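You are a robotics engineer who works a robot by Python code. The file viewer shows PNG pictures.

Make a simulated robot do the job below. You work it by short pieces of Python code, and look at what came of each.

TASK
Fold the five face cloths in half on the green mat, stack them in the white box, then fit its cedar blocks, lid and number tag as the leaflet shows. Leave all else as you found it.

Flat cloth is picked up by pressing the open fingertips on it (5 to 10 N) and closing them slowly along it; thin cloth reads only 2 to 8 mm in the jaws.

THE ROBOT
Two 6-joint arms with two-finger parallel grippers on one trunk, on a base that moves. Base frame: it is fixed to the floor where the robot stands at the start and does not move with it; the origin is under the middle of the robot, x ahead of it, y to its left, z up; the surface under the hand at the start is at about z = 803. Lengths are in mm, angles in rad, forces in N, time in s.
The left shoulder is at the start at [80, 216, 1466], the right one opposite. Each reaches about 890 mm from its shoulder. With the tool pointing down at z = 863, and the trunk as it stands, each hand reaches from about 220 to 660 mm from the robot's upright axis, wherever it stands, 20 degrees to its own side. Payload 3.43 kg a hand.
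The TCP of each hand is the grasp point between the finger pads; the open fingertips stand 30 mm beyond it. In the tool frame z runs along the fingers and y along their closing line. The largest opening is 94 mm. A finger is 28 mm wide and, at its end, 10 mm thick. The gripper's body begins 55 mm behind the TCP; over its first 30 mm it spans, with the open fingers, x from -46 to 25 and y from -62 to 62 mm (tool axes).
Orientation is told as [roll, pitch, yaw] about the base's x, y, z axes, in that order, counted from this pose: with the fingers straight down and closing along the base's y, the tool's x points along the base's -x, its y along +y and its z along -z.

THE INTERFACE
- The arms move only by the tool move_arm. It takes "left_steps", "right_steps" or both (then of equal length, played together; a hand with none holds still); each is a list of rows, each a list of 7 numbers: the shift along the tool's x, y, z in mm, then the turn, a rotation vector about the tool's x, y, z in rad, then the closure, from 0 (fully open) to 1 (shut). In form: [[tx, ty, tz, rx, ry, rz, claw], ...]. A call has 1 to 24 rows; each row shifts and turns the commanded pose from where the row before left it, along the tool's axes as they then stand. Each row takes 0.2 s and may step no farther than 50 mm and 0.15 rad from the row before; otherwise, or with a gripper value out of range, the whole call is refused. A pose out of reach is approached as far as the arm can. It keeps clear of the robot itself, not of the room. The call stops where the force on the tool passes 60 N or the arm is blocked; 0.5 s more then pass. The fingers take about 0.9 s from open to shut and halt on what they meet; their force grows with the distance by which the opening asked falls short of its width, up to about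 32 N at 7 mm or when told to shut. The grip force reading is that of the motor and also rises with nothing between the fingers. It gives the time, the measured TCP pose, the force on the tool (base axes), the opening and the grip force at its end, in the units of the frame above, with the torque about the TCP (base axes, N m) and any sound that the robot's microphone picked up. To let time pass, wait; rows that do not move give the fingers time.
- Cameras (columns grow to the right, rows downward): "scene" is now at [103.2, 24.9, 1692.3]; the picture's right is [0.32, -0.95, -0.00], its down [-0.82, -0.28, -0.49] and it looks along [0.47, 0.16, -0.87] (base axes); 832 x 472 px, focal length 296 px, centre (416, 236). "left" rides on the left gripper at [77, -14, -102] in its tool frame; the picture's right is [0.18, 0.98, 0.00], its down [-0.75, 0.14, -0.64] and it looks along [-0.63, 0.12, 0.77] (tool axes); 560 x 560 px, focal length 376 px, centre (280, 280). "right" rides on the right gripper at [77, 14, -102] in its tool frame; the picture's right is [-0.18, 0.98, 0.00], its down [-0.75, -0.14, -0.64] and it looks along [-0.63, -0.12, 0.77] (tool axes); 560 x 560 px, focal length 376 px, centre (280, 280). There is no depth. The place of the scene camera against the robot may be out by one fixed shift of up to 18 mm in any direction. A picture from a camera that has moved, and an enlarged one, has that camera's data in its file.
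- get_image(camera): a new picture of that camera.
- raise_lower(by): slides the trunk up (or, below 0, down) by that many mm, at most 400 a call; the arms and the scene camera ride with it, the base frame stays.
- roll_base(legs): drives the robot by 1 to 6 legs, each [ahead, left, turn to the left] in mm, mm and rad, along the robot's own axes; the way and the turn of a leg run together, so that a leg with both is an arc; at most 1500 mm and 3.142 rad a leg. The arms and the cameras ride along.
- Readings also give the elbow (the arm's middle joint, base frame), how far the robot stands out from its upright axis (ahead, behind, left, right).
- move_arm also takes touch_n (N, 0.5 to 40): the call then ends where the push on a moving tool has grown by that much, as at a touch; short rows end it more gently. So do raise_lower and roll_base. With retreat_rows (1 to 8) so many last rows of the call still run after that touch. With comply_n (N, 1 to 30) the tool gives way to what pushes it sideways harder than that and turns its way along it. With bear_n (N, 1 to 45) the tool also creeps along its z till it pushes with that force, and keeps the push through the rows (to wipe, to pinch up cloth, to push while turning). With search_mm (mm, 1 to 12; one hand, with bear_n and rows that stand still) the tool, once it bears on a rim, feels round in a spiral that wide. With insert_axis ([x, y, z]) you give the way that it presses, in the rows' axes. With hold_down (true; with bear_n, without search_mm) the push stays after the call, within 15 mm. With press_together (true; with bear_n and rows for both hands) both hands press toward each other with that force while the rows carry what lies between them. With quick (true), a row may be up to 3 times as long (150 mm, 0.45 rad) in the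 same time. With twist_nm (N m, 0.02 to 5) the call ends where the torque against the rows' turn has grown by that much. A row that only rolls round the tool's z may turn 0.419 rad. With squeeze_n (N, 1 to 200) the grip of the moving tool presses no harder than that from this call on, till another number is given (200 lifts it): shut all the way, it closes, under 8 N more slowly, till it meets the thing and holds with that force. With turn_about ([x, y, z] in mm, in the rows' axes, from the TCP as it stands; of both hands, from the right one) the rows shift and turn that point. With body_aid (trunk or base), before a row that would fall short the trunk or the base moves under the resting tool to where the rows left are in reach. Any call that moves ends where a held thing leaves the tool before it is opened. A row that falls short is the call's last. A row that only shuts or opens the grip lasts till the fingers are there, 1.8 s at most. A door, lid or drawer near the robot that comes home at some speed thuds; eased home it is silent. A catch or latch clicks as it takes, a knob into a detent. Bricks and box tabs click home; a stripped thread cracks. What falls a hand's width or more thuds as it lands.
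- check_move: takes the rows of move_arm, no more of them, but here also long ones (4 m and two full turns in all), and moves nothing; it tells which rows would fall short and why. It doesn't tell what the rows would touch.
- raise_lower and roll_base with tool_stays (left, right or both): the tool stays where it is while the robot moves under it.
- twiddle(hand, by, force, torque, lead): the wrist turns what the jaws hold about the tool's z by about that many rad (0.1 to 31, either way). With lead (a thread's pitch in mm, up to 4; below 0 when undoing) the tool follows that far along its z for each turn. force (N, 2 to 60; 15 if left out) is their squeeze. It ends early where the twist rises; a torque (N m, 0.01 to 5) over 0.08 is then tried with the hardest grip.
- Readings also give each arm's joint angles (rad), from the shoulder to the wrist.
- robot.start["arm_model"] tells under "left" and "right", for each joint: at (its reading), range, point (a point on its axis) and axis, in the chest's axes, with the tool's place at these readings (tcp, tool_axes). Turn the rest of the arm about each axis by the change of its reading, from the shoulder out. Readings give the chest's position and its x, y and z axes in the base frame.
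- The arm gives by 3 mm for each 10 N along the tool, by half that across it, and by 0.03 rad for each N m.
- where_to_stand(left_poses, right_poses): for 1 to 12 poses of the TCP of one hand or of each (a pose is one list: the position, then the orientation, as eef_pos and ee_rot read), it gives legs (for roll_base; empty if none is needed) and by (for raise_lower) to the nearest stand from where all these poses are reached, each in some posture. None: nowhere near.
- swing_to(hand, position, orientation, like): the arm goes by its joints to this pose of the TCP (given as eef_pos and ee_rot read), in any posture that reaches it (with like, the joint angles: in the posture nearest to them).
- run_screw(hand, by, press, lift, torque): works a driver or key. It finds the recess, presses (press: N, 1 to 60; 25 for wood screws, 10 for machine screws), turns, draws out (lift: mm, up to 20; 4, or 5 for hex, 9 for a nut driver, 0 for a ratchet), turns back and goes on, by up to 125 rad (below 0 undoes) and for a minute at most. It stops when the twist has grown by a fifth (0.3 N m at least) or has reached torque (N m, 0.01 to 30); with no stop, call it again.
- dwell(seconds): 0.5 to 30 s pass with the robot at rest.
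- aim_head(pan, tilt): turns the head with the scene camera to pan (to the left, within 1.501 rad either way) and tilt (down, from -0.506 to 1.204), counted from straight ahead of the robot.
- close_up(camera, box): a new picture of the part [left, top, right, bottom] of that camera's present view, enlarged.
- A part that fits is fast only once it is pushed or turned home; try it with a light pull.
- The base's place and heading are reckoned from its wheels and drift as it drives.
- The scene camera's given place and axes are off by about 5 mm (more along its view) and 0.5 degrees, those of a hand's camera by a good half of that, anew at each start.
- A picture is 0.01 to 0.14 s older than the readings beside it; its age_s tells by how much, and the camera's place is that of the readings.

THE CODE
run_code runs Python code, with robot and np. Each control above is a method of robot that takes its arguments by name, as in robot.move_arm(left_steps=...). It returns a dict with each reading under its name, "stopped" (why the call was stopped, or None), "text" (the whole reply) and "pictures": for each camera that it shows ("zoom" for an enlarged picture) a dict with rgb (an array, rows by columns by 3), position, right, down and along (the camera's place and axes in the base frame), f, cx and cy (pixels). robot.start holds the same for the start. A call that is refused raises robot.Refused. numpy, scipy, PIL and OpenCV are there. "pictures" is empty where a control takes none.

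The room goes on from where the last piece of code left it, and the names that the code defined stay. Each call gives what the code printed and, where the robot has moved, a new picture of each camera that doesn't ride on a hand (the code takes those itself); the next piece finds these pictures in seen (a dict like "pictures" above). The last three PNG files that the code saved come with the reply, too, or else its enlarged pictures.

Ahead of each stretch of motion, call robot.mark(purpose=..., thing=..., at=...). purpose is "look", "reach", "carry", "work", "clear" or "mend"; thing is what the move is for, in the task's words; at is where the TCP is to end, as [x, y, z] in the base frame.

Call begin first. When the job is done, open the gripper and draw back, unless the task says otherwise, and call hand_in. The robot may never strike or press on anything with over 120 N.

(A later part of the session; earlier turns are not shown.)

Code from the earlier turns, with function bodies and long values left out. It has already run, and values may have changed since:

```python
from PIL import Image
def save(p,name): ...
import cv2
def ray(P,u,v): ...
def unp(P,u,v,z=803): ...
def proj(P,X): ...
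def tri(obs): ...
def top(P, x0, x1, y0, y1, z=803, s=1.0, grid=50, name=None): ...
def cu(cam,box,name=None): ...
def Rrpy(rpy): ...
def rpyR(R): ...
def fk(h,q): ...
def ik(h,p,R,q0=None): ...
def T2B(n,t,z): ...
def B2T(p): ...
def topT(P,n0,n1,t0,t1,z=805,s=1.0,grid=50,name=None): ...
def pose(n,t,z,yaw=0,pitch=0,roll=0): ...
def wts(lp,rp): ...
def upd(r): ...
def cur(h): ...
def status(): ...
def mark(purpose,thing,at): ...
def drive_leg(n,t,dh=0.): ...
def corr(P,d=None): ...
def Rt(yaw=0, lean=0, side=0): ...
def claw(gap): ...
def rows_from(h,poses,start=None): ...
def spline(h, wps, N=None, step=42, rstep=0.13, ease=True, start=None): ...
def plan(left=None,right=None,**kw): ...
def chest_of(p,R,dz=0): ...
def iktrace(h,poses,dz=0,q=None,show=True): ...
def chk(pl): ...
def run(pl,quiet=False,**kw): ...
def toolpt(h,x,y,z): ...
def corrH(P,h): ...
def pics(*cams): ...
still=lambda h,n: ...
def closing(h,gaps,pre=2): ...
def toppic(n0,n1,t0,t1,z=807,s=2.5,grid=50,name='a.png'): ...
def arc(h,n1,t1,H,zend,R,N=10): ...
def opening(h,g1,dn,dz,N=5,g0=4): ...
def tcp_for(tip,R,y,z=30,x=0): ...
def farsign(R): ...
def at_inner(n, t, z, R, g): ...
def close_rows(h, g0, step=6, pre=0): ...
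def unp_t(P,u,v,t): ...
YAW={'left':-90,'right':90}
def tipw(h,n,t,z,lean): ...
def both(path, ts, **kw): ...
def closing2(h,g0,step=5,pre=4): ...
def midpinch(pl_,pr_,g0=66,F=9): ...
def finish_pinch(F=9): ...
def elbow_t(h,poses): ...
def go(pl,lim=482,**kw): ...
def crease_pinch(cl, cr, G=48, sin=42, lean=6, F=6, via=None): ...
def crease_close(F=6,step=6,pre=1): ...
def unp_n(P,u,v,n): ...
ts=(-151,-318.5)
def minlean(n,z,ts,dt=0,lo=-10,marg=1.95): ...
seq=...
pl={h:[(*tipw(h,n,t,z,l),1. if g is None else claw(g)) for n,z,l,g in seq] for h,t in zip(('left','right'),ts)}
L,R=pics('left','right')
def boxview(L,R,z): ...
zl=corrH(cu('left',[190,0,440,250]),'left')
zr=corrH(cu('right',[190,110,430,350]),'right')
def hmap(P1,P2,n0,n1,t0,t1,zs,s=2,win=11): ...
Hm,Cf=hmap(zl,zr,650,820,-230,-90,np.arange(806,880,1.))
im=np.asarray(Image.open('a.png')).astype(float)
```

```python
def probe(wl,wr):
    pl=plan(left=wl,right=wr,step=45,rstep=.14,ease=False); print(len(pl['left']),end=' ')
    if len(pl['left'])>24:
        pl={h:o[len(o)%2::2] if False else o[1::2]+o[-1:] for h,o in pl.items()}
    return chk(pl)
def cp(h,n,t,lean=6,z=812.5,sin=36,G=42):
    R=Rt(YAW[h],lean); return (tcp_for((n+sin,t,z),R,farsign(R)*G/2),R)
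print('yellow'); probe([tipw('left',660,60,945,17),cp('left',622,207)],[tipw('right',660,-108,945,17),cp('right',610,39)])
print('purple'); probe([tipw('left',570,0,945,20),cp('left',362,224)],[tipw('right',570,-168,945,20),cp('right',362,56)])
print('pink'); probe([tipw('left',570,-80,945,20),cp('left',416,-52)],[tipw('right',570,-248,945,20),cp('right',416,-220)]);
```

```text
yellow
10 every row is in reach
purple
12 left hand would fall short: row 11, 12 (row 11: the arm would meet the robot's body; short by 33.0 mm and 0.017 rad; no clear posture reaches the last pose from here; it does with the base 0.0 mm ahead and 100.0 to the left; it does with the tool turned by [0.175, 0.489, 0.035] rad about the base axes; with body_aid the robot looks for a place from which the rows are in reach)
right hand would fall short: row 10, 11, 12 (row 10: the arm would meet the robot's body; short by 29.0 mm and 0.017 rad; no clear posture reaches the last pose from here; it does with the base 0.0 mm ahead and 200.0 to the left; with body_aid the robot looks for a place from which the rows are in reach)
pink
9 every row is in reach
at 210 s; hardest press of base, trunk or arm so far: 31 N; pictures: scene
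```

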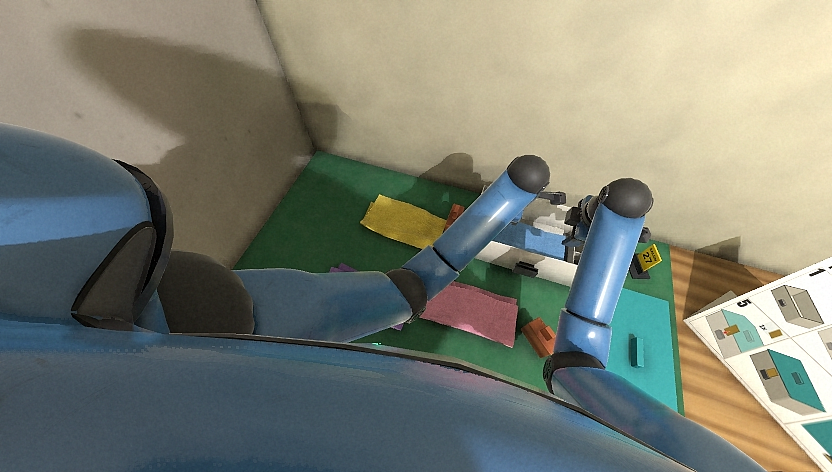

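```python
mark('reach','yellow face cloth',(645,214,838))
pl=plan(left=[(*tipw('left',660,70,950,16),claw(50)),(*tipw('left',645,214,845,7),claw(50))],right=[(*tipw('right',655,-98,955,16),claw(50)),(*tipw('right',634,30,900,11),claw(50)),(*tipw('right',630,46,845,7),claw(50))],step=40)
for h in pl: print(np.array([p for p,_,_ in pl[h]]).round().T)
```

```text
[[ 686.  678.  671.  664.  658.  654.  650.  647.  645.  643.  642.  641.]
 [-128.  -90.  -53.  -17.   17.   51.   83.  114.  144.  173.  201.  214.]
 [ 988.  988.  987.  985.  983.  981.  977.  965.  944.  919.  890.  875.]]
[[ 686.  677.  669.  662.  655.  649.  643.  637.  631.  628.  627.  626.]
 [-296. -258. -220. -183. -146. -110.  -72.  -31.    6.   30.   43.   46.]
 [ 989.  988.  988.  987.  986.  984.  981.  969.  951.  930.  896.  875.]]
at 210 s; hardest press of base, trunk or arm so far: 31 N; pictures: none, as the robot has not moved
```

```python
go(pl); status(); L,R=pics('left','right')
a=topT(L,580,800,-30,290,z=809,s=2.2,grid=25); b=topT(R,580,800,-30,290,z=809,s=2.2,grid=25)
Image.fromarray(np.vstack([a,b])).save('a.png')
```

```text
left [641.2 214.  874.8] [-7.3  0.2 90. ] F [0.4 1.2 0.3] gap 48.2 gf 0.1 q [ 0.25  0.19  0.    1.64  0.04 -1.71  1.33]
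right [626.2  46.2 875.5] [-7.1 -0.1 90. ] F [1.6 1.4 0.7] gap 50.8 gf 0.0 q [-0.74  0.54  0.    1.11 -0.08 -1.56 -0.83]
t 213.3 base [ 129.3 -106.4] 0.004 chest z 1380.7 stopped None
at 213 s; hardest press of base, trunk or arm so far: 31 N; pictures: scene, left.png, right.png, a.png
```

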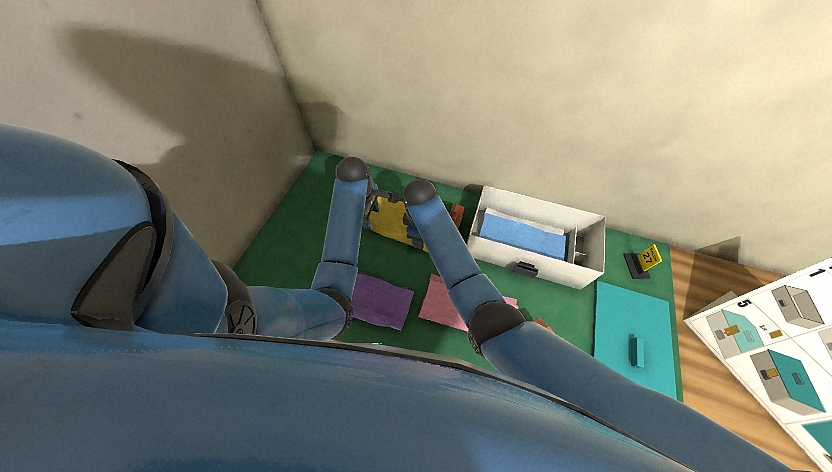

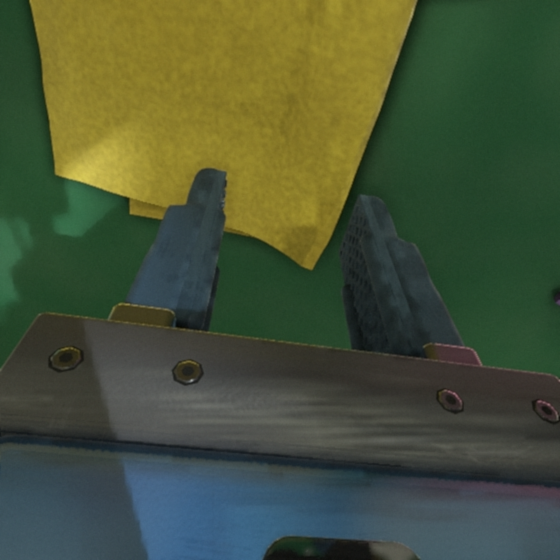

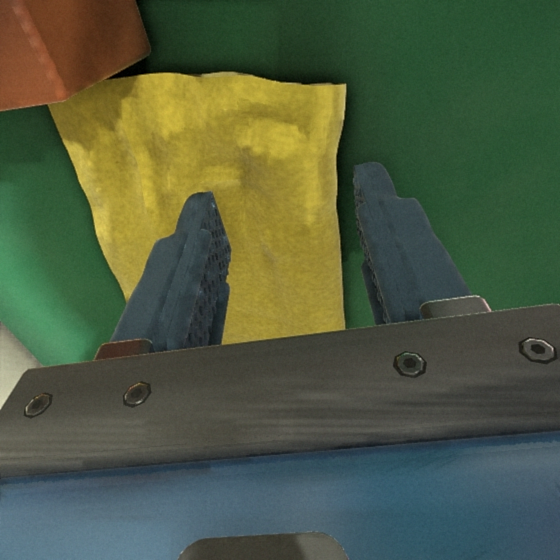

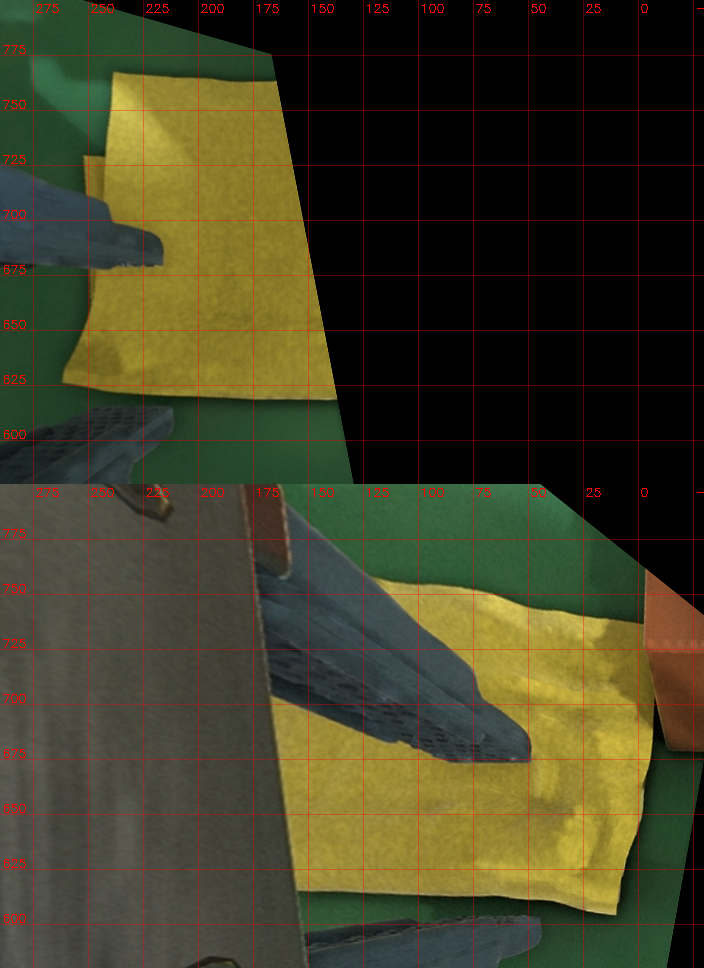

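```python
crease_pinch((623,213),(611,45),G=50,sin=43)
crease_close()
zl=cu('left',[130,40,450,360],'a.png'); zr=cu('right',[120,40,440,360],'b.png')
```

```text
left [637.5 212.6 837.7] [-6.2 -0.4 90. ] F [0.  1.  3.2] gap 48.2 gf 0.1 q [ 0.24  0.18  0.    1.53  0.02 -1.61  1.33]
right [625.9  45.1 836.8] [-6.1 -0.2 90. ] F [0.1 0.8 4.3] gap 50.6 gf 0.1 q [-0.74  0.56  0.    0.96 -0.07 -1.44 -0.82]
t 215.9 base [ 129.2 -106.4] 0.004 chest z 1380.8 stopped None
left [656.5 212.2 841.6] [-6.   0.1 90.2] F [-3.2 -0.5  5.3] gap 7.0 gf 20.4 q [ 0.23  0.24  0.    1.46  0.03 -1.61  1.34]
right [645.9  43.9 842.1] [-6.1  0.1 89.9] F [-0.7 -1.3  8. ] gap 5.3 gf 31.7 q [-0.71  0.63  0.    0.85 -0.07 -1.41 -0.84]
t 223.4 base [ 129.3 -106.5] 0.004 chest z 1380.7 stopped None
at 223 s; hardest press of base, trunk or arm so far: 31 N; pictures: scene, a.png, b.png
```

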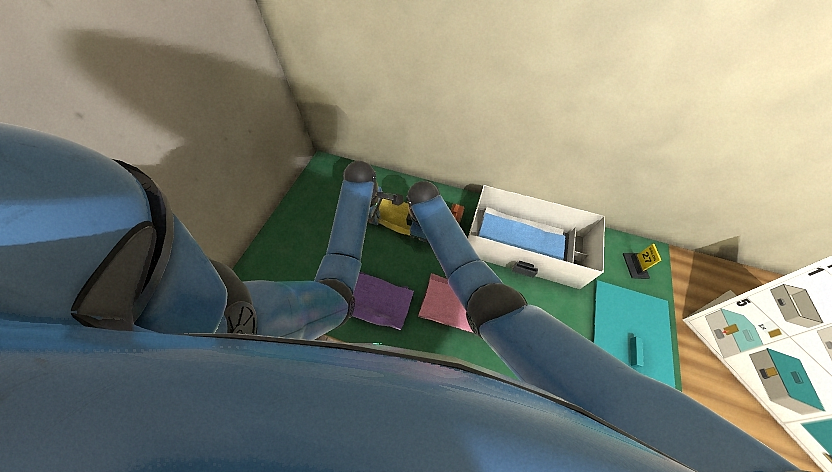

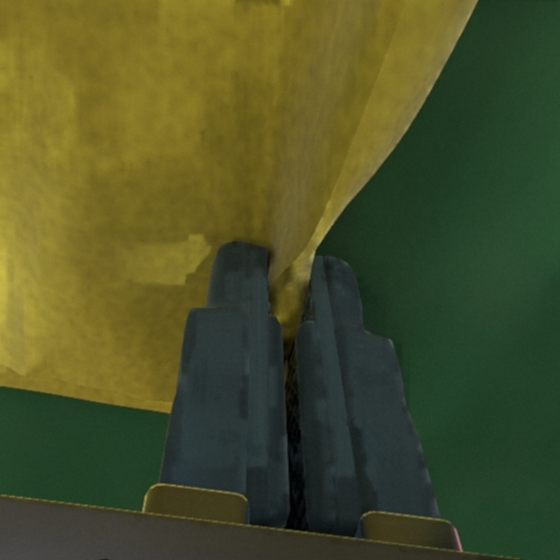

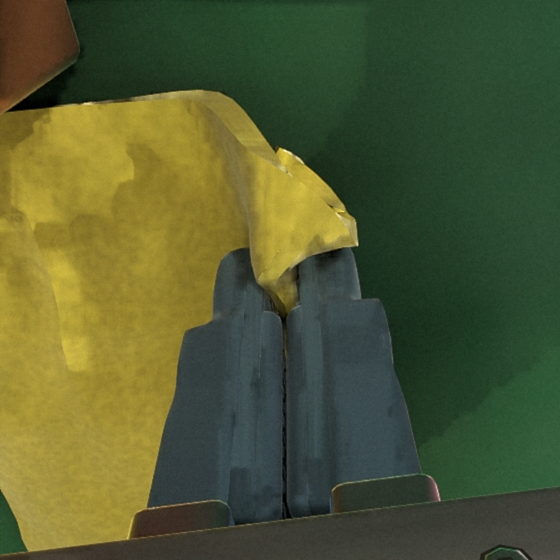

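```python
mark('carry','yellow face cloth',(760,-151,875))
go(plan(left=[tipw('left',655,214,870,9),tipw('left',630,205,985,20)],right=[tipw('right',647,46,870,9),tipw('right',630,37,985,20)],step=24,rstep=.07)); status()
zl=corrH(cu('left',[100,0,500,400],'a.png'),'left'); zr=corrH(cu('right',[120,0,440,320],'b.png'),'right'); Zs=corr(cu('scene',[335,150,475,250],'c.png'))
```

```text
left [ 622.3  205.1 1009.8] [-19.9  -0.4  90. ] F [-1.7  1.2  1.4] gap 6.2 gf 18.0 q [ 0.26  0.15  0.    2.12  0.09 -1.92  1.35]
right [ 621.6   37.8 1009.3] [-19.8   0.   90.3] F [ 0.5  1.4 -1.9] gap 5.1 gf 32.3 q [-0.8   0.49  0.    1.6  -0.25 -1.83 -0.87]
t 225.7 base [ 129.3 -106.4] 0.004 chest z 1380.7 stopped None
at 228 s; hardest press of base, trunk or arm so far: 31 N; pictures: scene, a.png, b.png, c.png
```

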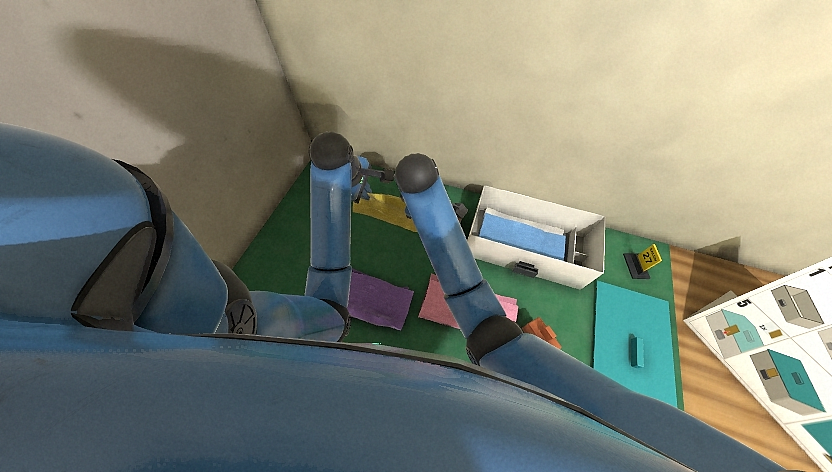

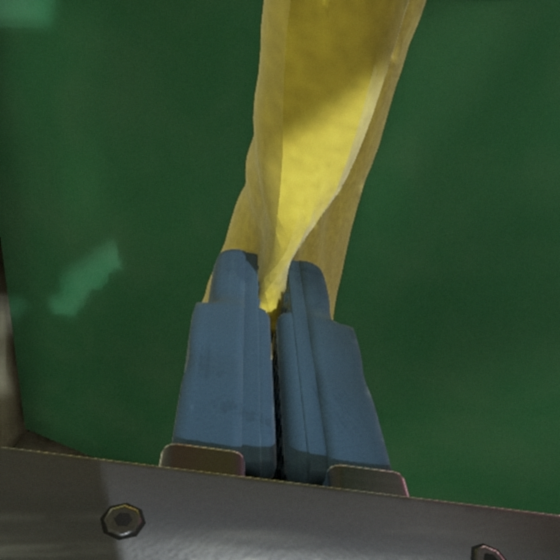

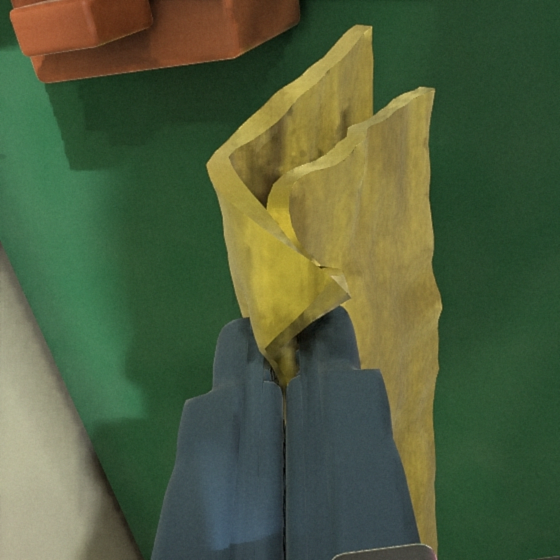

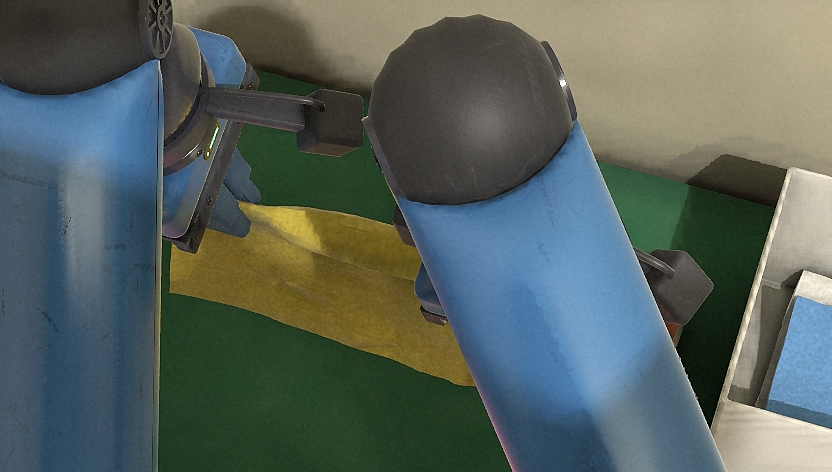

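```python
for u,v in[(171,292),(260,315),(340,343),(420,372),(470,386)]:
    print((u,v),[(z,B2T(unp(Zs,u,v,z))[:2].round().tolist(),proj(zr,unp(Zs,u,v,z)).round().tolist()) for z in(860,880,900)])
for z in(860,880,900,920): print(z,B2T(unp(zr,365,27,z)),B2T(unp(zr,428,88,z)))
```

```text
(171, 292) [(860, [635.0, 269.0], [422.0, 612.0]), (880, [624.0, 260.0], [435.0, 633.0]), (900, [612.0, 250.0], [450.0, 657.0])]
(260, 315) [(860, [637.0, 208.0], [412.0, 537.0]), (880, [626.0, 201.0], [427.0, 557.0]), (900, [615.0, 193.0], [443.0, 580.0])]
(340, 343) [(860, [634.0, 153.0], [412.0, 453.0]), (880, [623.0, 146.0], [428.0, 471.0]), (900, [612.0, 140.0], [447.0, 493.0])]
(420, 372) [(860, [631.0, 98.0], [414.0, 348.0]), (880, [620.0, 93.0], [432.0, 364.0]), (900, [609.0, 89.0], [454.0, 383.0])]
(470, 386) [(860, [631.0, 66.0], [408.0, 272.0]), (880, [620.0, 62.0], [427.0, 285.0]), (900, [609.0, 58.0], [451.0, 300.0])]
860 [640.03 -13.64 860.  ] [621.43   5.16 860.  ]
880 [634.79 -15.77 880.  ] [617.73   1.47 880.  ]
900 [629.54 -17.9  900.  ] [614.02  -2.22 900.  ]
920 [624.29 -20.03 920.  ] [610.32  -5.9  920.  ]
at 228 s; hardest press of base, trunk or arm so far: 31 N; pictures: none, as the robot has not moved
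```

```python
ts=(-146,-313.5)
W=[(632,1030,290),(645,1044,140),(668,1040,10),(668,990,0),(664,937,0)]
W=[(n,z,minlean(n,z,ts,dt,lo=4)+1,dt) for n,z,dt in W]; print(W)
pl=both(W,ts,step=34,rstep=.09); print(len(pl['left'])); go(pl); status()
L,R=pics('left','right')
```

```text
[(632, 1030, 29, 290), (645, 1044, 31, 140), (668, 1040, 29, 10), (668, 990, 21, 0), (664, 937, 11, 0)]
16
left [ 657.1 -146.1  967.2] [-11.3   0.   90. ] F [-0.3 -0.4  0.7] gap 5.1 gf 32.1 q [-0.56  0.42  0.    1.59 -0.11 -1.84  2.09]
right [ 656.7 -314.   965.8] [-11.1  -0.1  89.7] F [1.1 0.4 0.1] gap 5.1 gf 32.2 q [-0.01  0.23  0.    1.87 -0.   -1.92 -1.55]
t 232.1 base [ 129.3 -106.4] 0.004 chest z 1380.7 stopped None
at 232 s; hardest press of base, trunk or arm so far: 31 N; pictures: scene, left.png, right.png
```

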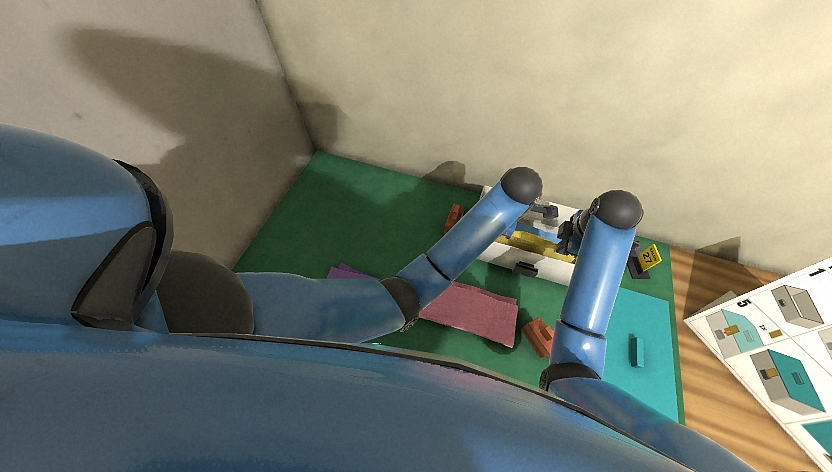

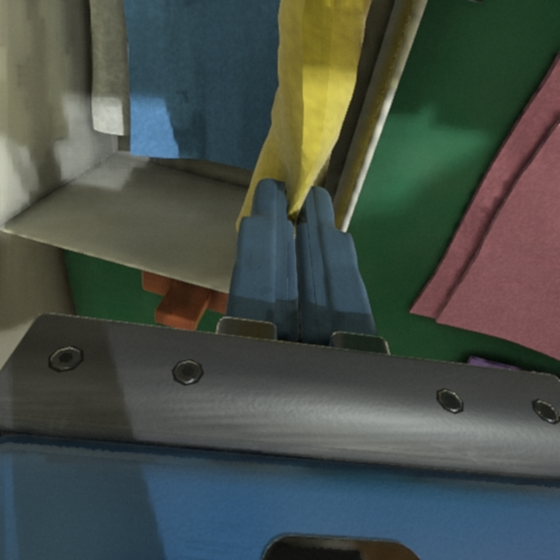

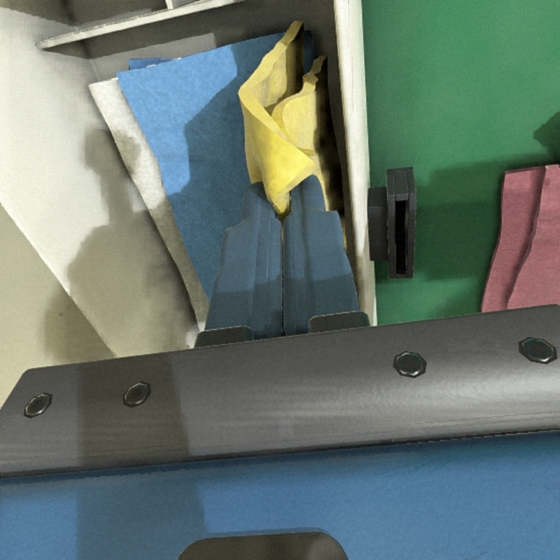

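```python
pl=plan(left=[tipw('left',686,-146,918,9),tipw('left',730,-146,884,7),tipw('left',760,-146,868,6)],right=[tipw('right',686,-313.5,918,9),tipw('right',730,-313.5,876,7),tipw('right',760,-313.5,852,6)],step=14)
go(pl); status(); L,R=pics('left','right'); boxview(L,R,835)
```

```text
left [ 756.2 -146.5  897.7] [-5.9  0.3 90. ] F [-0.1 -0.8 -0.7] gap 5.1 gf 32.3 q [-0.45  0.74  0.    0.84 -0.04 -1.48  2.02]
right [ 756.9 -313.   882.3] [-6.2  0.2 90.2] F [1.  2.5 0.5] gap 5.1 gf 32.1 q [-0.01  0.51  0.    1.19 -0.   -1.59 -1.56]
t 235.3 base [ 129.2 -106.4] 0.004 chest z 1380.7 stopped None
at 235 s; hardest press of base, trunk or arm so far: 31 N; pictures: scene, left.png, right.png, a.png
```

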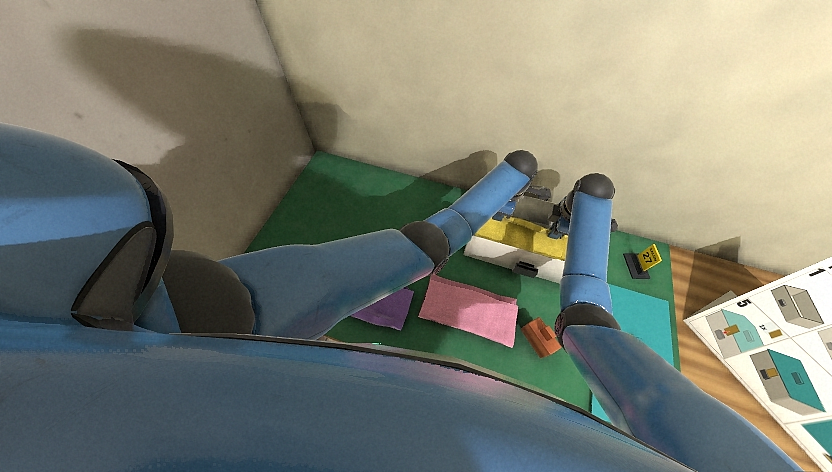

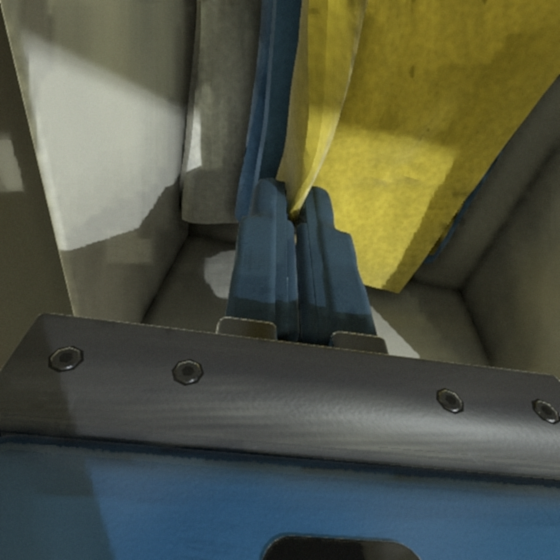

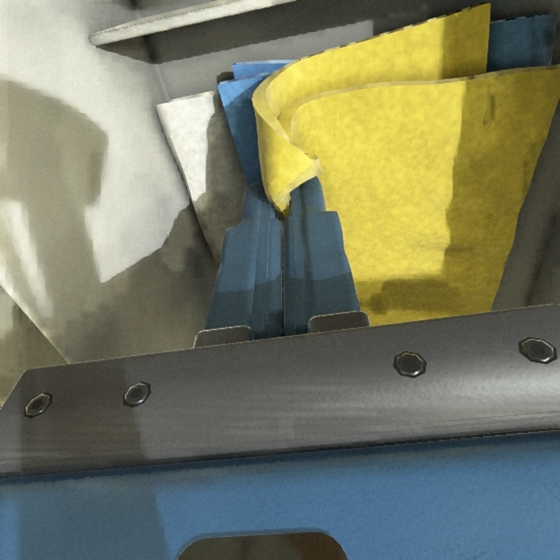

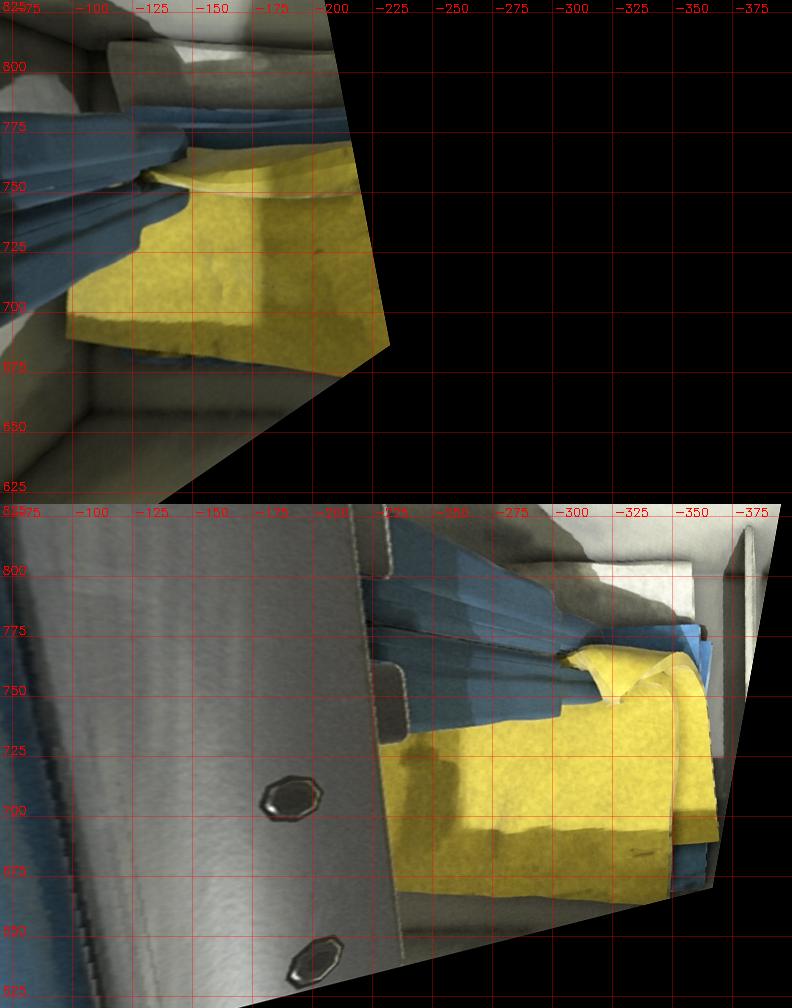

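```python
mark('clear','yellow face cloth',(700,-146,990))
seq=[(765,-2,6,None),(766,-2,6,16),(768,-1,6,28),(773,4,6,30),(778,14,6,30),(779,32,6,30),(765,62,8,36),(735,88,12,42),(705,102,17,42)]
pl={h:[(*tipw(h,n,t,z0+dz if dz<50 else 860+dz,l),1. if g is None else claw(g)) for n,dz,l,g in seq] for h,t,z0 in(('left',-146,866),('right',-313.5,852))}
go(pl); status(); L,R=pics('left','right'); boxview(L,R,838)
```

```text
left [ 697.2 -146.4  990.5] [-16.8  -0.3  89.9] F [-1.3  1.8  1. ] gap 42.0 gf 0.1 q [-0.54  0.49  0.    1.54 -0.16 -1.78  2.05]
right [ 695.9 -314.1  990.7] [-16.7  -0.2  90.2] F [ 2.   1.3 -1.1] gap 42.5 gf 0.1 q [-0.01  0.3   0.    1.84  0.   -1.85 -1.56]
t 238.3 base [ 129.2 -106.4] 0.004 chest z 1380.7 stopped None
at 238 s; hardest press of base, trunk or arm so far: 31 N; pictures: scene, left.png, right.png, a.png
```

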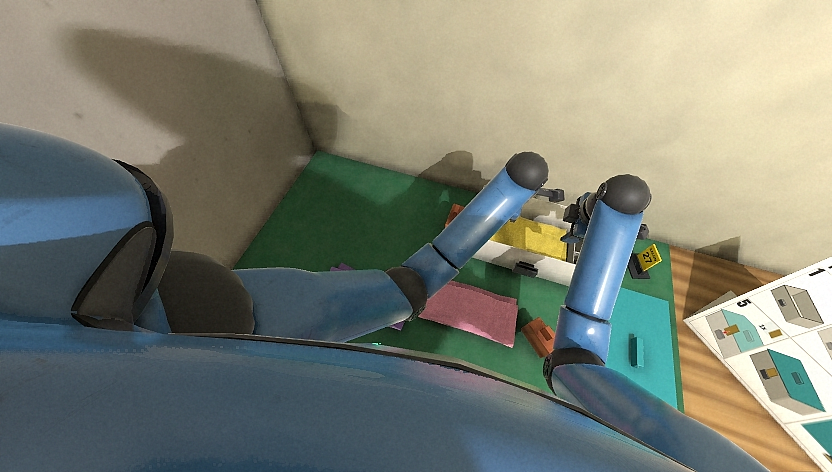

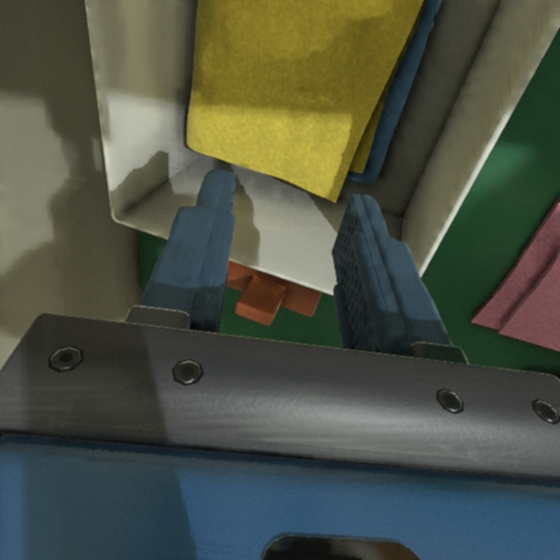

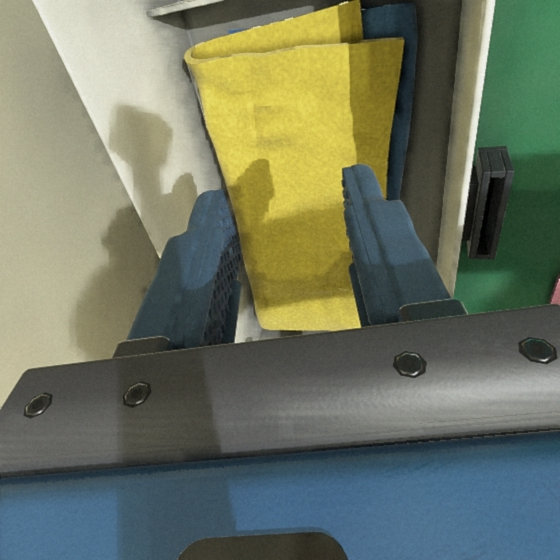

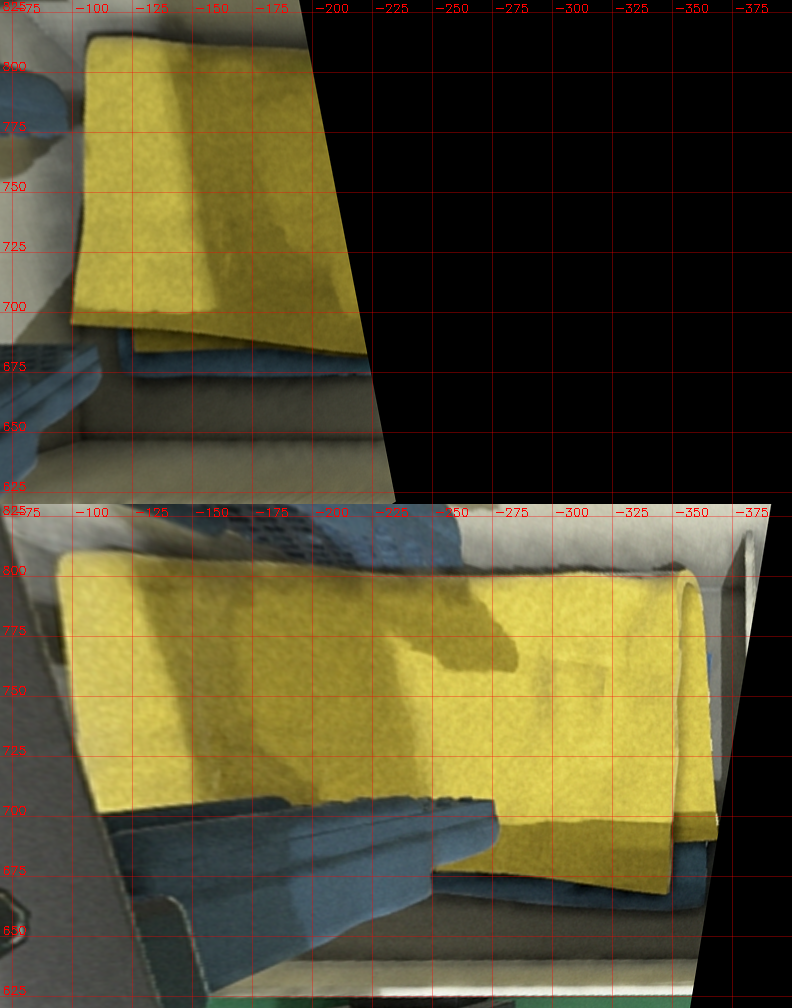

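```python
mark('reach','pink face cloth',(430,-53,838))
pl=plan(left=[(*tipw('left',570,-95,950,20),claw(40)),(*tipw('left',432,-53,842,7),claw(40))],right=[(*tipw('right',570,-263,950,20),claw(40)),(*tipw('right',432,-221,842,7),claw(40))],step=40)
go(pl); status(); L,R=pics('left','right')
a=topT(L,380,600,-300,20,z=809,s=2.2,grid=25); b=topT(R,380,600,-300,20,z=809,s=2.2,grid=25)
Image.fromarray(np.vstack([a,b])).save('a.png')
```

```text
left [427.9 -52.8 871.7] [-7.2  0.1 90.3] F [-0.2  1.6  1.2] gap 39.2 gf 0.1 q [-0.7  -0.26  0.    2.12 -0.08 -1.76  2.25]
right [ 429.7 -219.6  871.6] [-6.8  0.1 89.8] F [ 0.3  0.4 -0.4] gap 39.6 gf 0.1 q [-0.47 -0.36  0.    2.19 -0.06 -1.73 -1.11]
t 241.3 base [ 129.3 -106.4] 0.004 chest z 1380.7 stopped None
at 241 s; hardest press of base, trunk or arm so far: 31 N; pictures: scene, left.png, right.png, a.png
```

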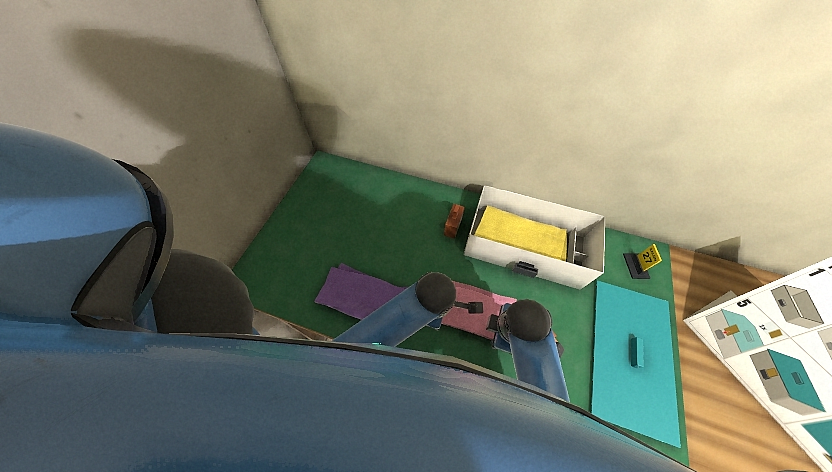

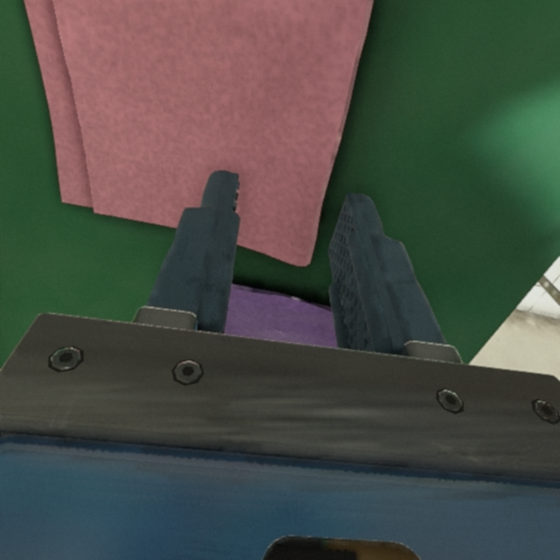

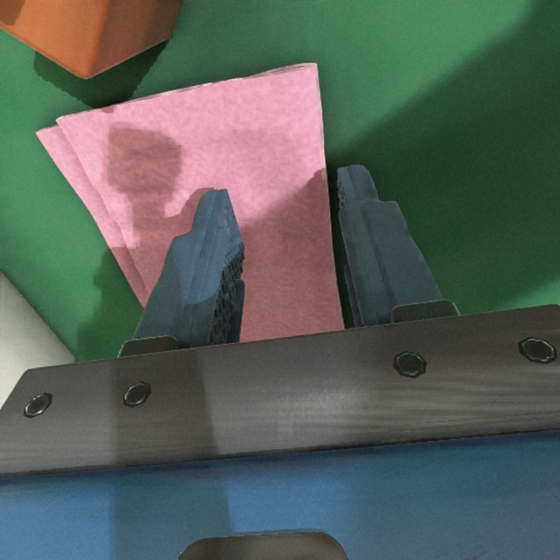

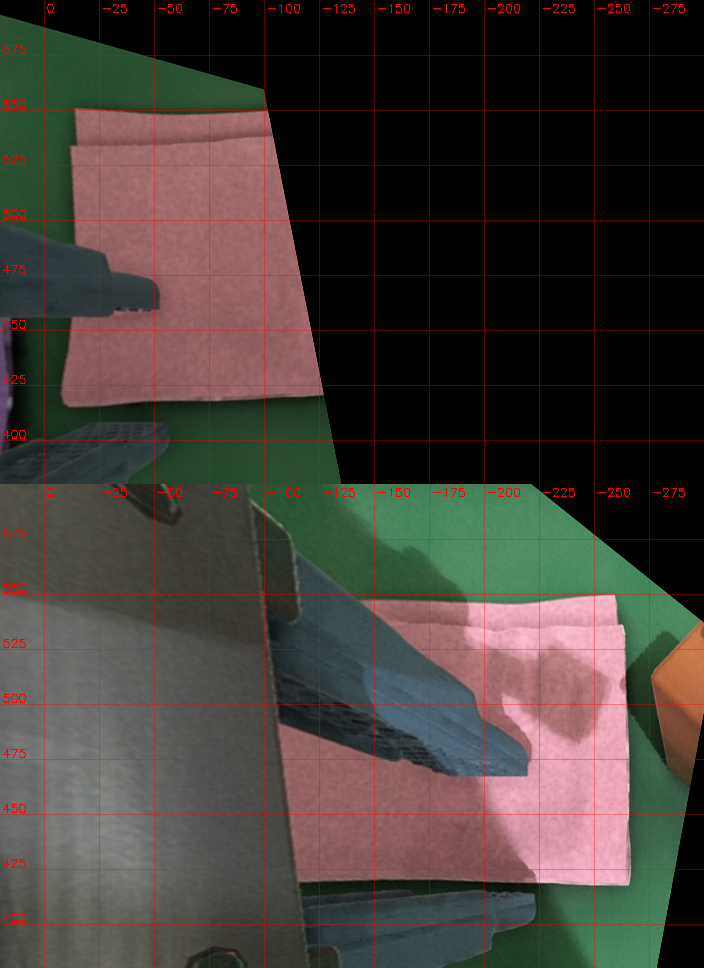

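```python
crease_pinch((418,-53),(420,-221),G=40,sin=34,lean=7)
crease_close()
zl=cu('left',[130,40,450,360],'a.png'); zr=cu('right',[120,40,440,360],'b.png')
```

```text
left [428.6 -53.2 837.5] [-7.3  0.1 89.8] F [-0.9  2.7  3.8] gap 39.2 gf 0.2 q [-0.7  -0.27  0.    2.02 -0.08 -1.65  2.25]
right [ 430.8 -221.   836.3] [-7.4  0.  89.8] F [1.6 0.6 3.7] gap 39.6 gf 0.0 q [-0.46 -0.37  0.    2.09 -0.06 -1.6  -1.11]
t 243.3 base [ 129.3 -106.4] 0.004 chest z 1380.8 stopped None
left [441.5 -53.8 838.5] [-6.6 -0.1 89.7] F [-4.3 -0.   5. ] gap 5.1 gf 31.4 q [-0.66 -0.23  0.    1.99 -0.07 -1.67  2.21]
right [ 443.8 -220.8  837.8] [-7.2 -0.1 90. ] F [-4.   1.1  4. ] gap 7.7 gf 20.7 q [-0.43 -0.33  0.    2.06 -0.05 -1.62 -1.14]
t 245.6 base [ 129.2 -106.4] 0.004 chest z 1380.8 stopped None
at 246 s; hardest press of base, trunk or arm so far: 31 N; pictures: scene, a.png, b.png
```

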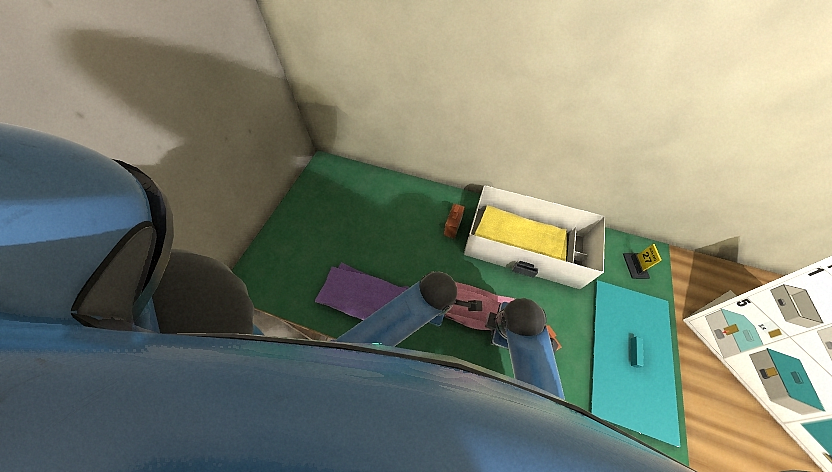

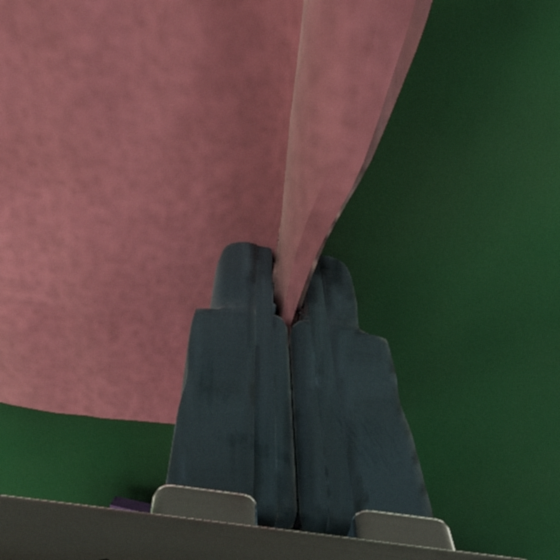

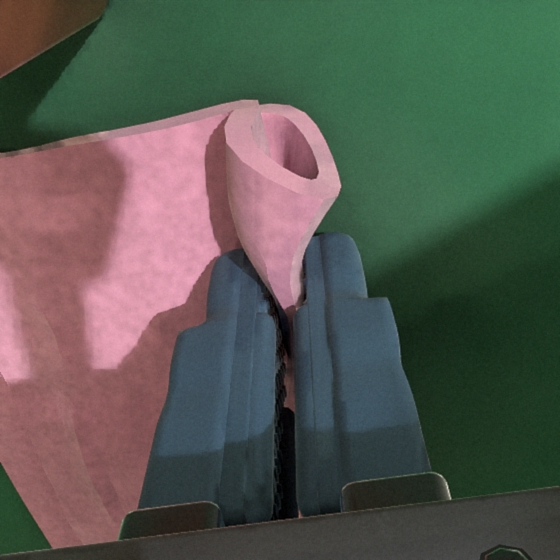

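```python
mark('carry','pink face cloth',(695,-147,880))
ts=(-147,-314.5)
W=[(465,865,94),(520,945,85),(575,1020,45)]
W=[(n,z,minlean(n,z,ts,dt,lo=8)+1,dt) for n,z,dt in W]; print(W)
go(both(W,ts,step=26,rstep=.08)); status()
zl=corrH(cu('left',[100,0,500,400],'a.png'),'left'); zr=corrH(cu('right',[120,0,440,320],'b.png'),'right'); Zs=corr(cu('scene',[445,205,595,305],'c.png'))
```

```text
[(465, 865, 9, 94), (520, 945, 17, 85), (575, 1020, 31, 45)]
left [ 561.6 -101.2 1044.8] [-30.9   0.1  89.8] F [-1.1 -0.7 -1.5] gap 5.1 gf 30.9 q [-0.7   0.11  0.    2.24 -0.35 -1.9   2.08]
right [ 562.9 -269.6 1044.1] [-30.9   0.   90.2] F [ 1.3  2.3 -1.1] gap 7.7 gf 19.9 q [-0.19 -0.08  0.    2.45 -0.1  -1.84 -1.43]
t 248.3 base [ 129.3 -106.4] 0.004 chest z 1380.7 stopped None
at 249 s; hardest press of base, trunk or arm so far: 31 N; pictures: scene, a.png, b.png, c.png
```

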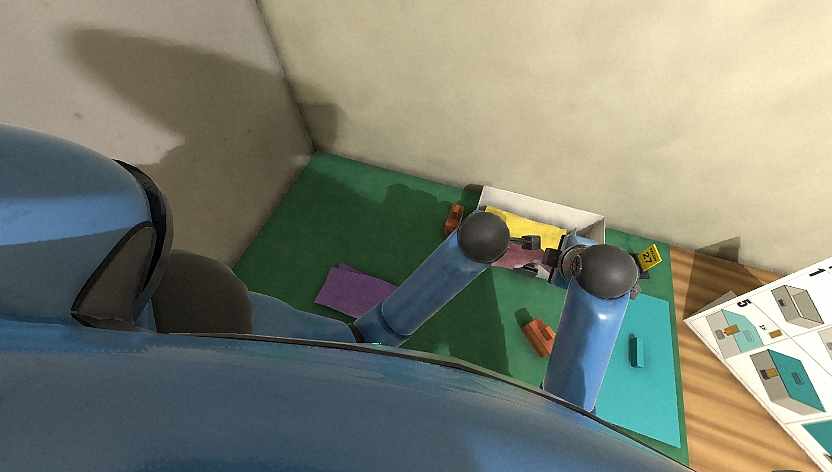

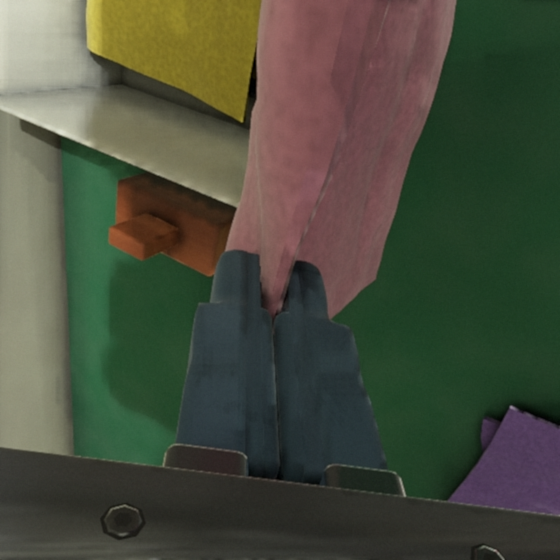

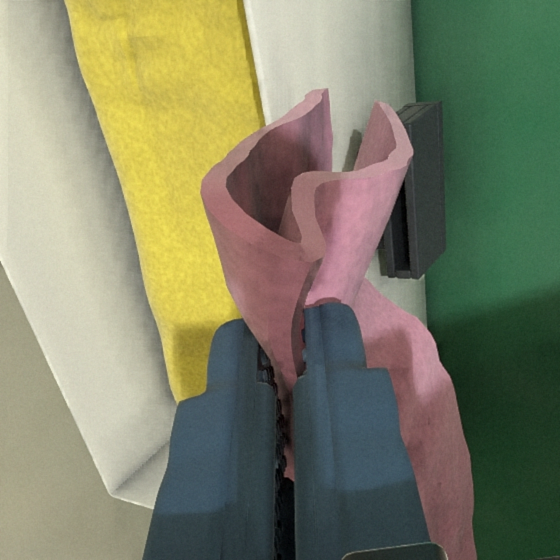

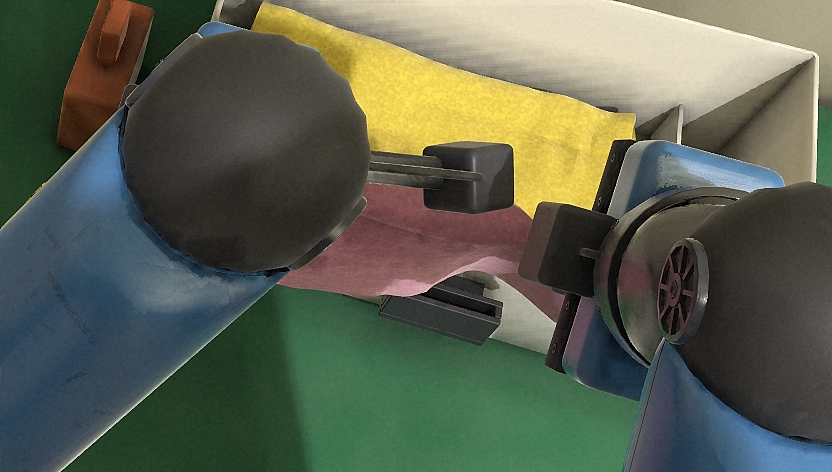

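```python
W=[(610,1052,15),(690,1054,0),(750,1030,0),(790,985,0)]
W=[(n,z,minlean(n,z,ts,dt,lo=4)+1,dt) for n,z,dt in W]; print(W)
go(both(W,ts,step=30,rstep=.08)); status()
zl=corrH(cu('left',[100,0,500,400],'a.png'),'left'); zr=corrH(cu('right',[120,0,440,320],'b.png'),'right'); Zs=corr(cu('scene',[465,145,605,245],'c.png'))
```

```text
[(610, 1052, 33, 15), (690, 1054, 29, 0), (750, 1030, 21, 0), (790, 985, 5, 0)]
left [ 788.2 -146.4 1015.5] [-5.5  0.1 90.2] F [-0.9 -1.1  0.7] gap 5.1 gf 31.4 q [-0.43  0.88  0.    0.94 -0.04 -1.73  2.  ]
right [ 787.1 -314.9 1013.8] [-5.3  0.2 89.9] F [ 1.5  1.8 -1.4] gap 7.3 gf 18.7 q [-0.01  0.68  0.    1.31 -0.   -1.9  -1.56]
t 252.5 base [ 129.3 -106.4] 0.004 chest z 1380.7 stopped None
at 253 s; hardest press of base, trunk or arm so far: 31 N; pictures: scene, a.png, b.png, c.png
```

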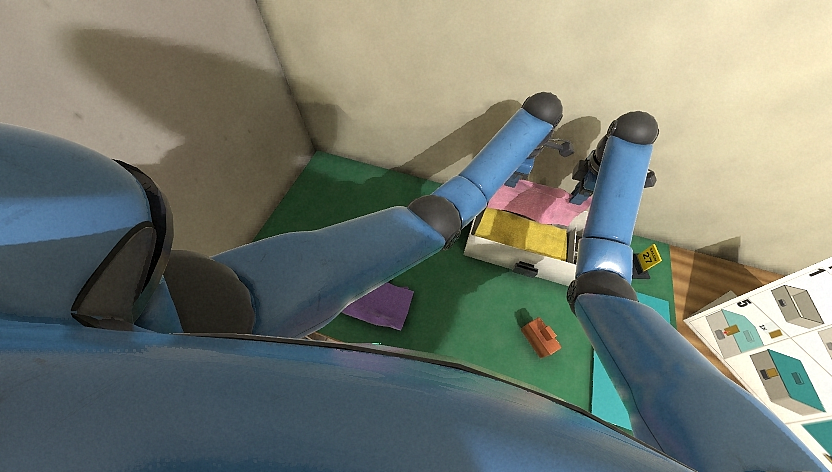

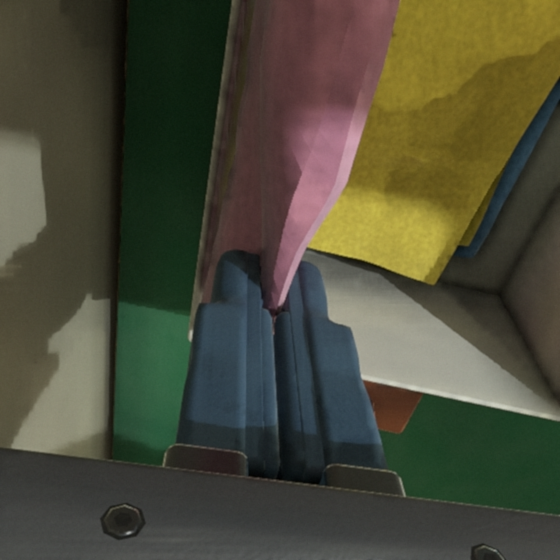

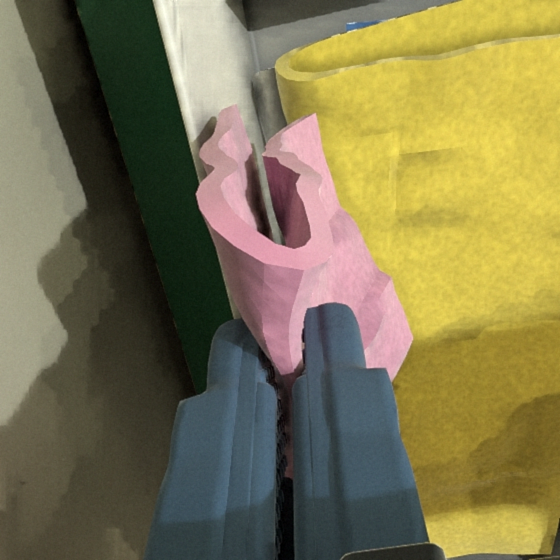

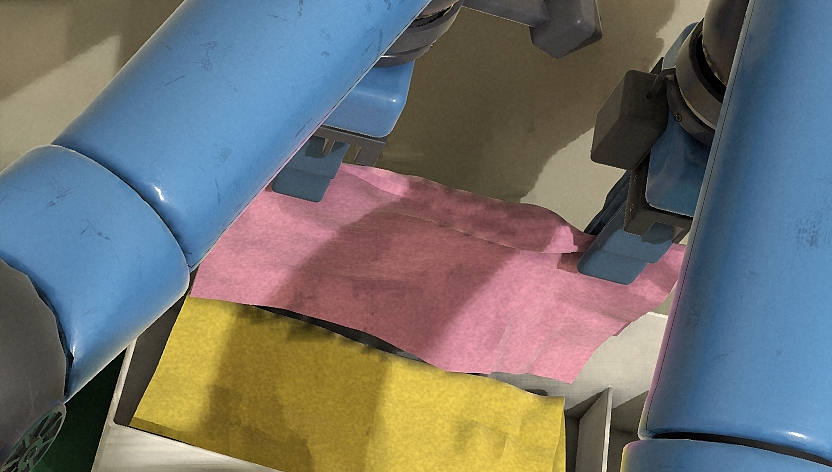

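```python
for a,b in[((574,383),(316,115)),((566,399),(278,68)),((448,372),(412,340))]:
    X,e=tri([(Zs,*a),(zr,*b)]); print(B2T(X),e)
X,e=tri([(Zs,132,427),(zl,432,284)]); print(B2T(X),e)
for u,v in[(191,297),(270,306),(370,335)]: print(unp_n(Zs,u,v,790),unp_n(Zs,u,v,800))
```

```text
[ 786.07 -346.31  871.34] [array([0.9, 0.9]), array([-1.1,  2.1])]
[ 800.51 -356.49  834.47] [array([1.3, 1.3]), array([-1.4,  3.1])]
[ 760.1  -268.42  883.95] [array([-0. , -0.3]), array([ 0.3, -0.4])]
[692.68 -98.06 831.6 ] [array([-0.5, -0.7]), array([ 0.7, -0.8])]
[ 790.   -111.63  849.02] [ 800.   -112.26  835.86]
[ 790.   -160.37  861.7 ] [ 800.   -161.85  848.76]
[ 790.   -224.72  859.86] [ 800.   -227.33  846.89]
at 253 s; hardest press of base, trunk or arm so far: 31 N; pictures: none, as the robot has not moved
```

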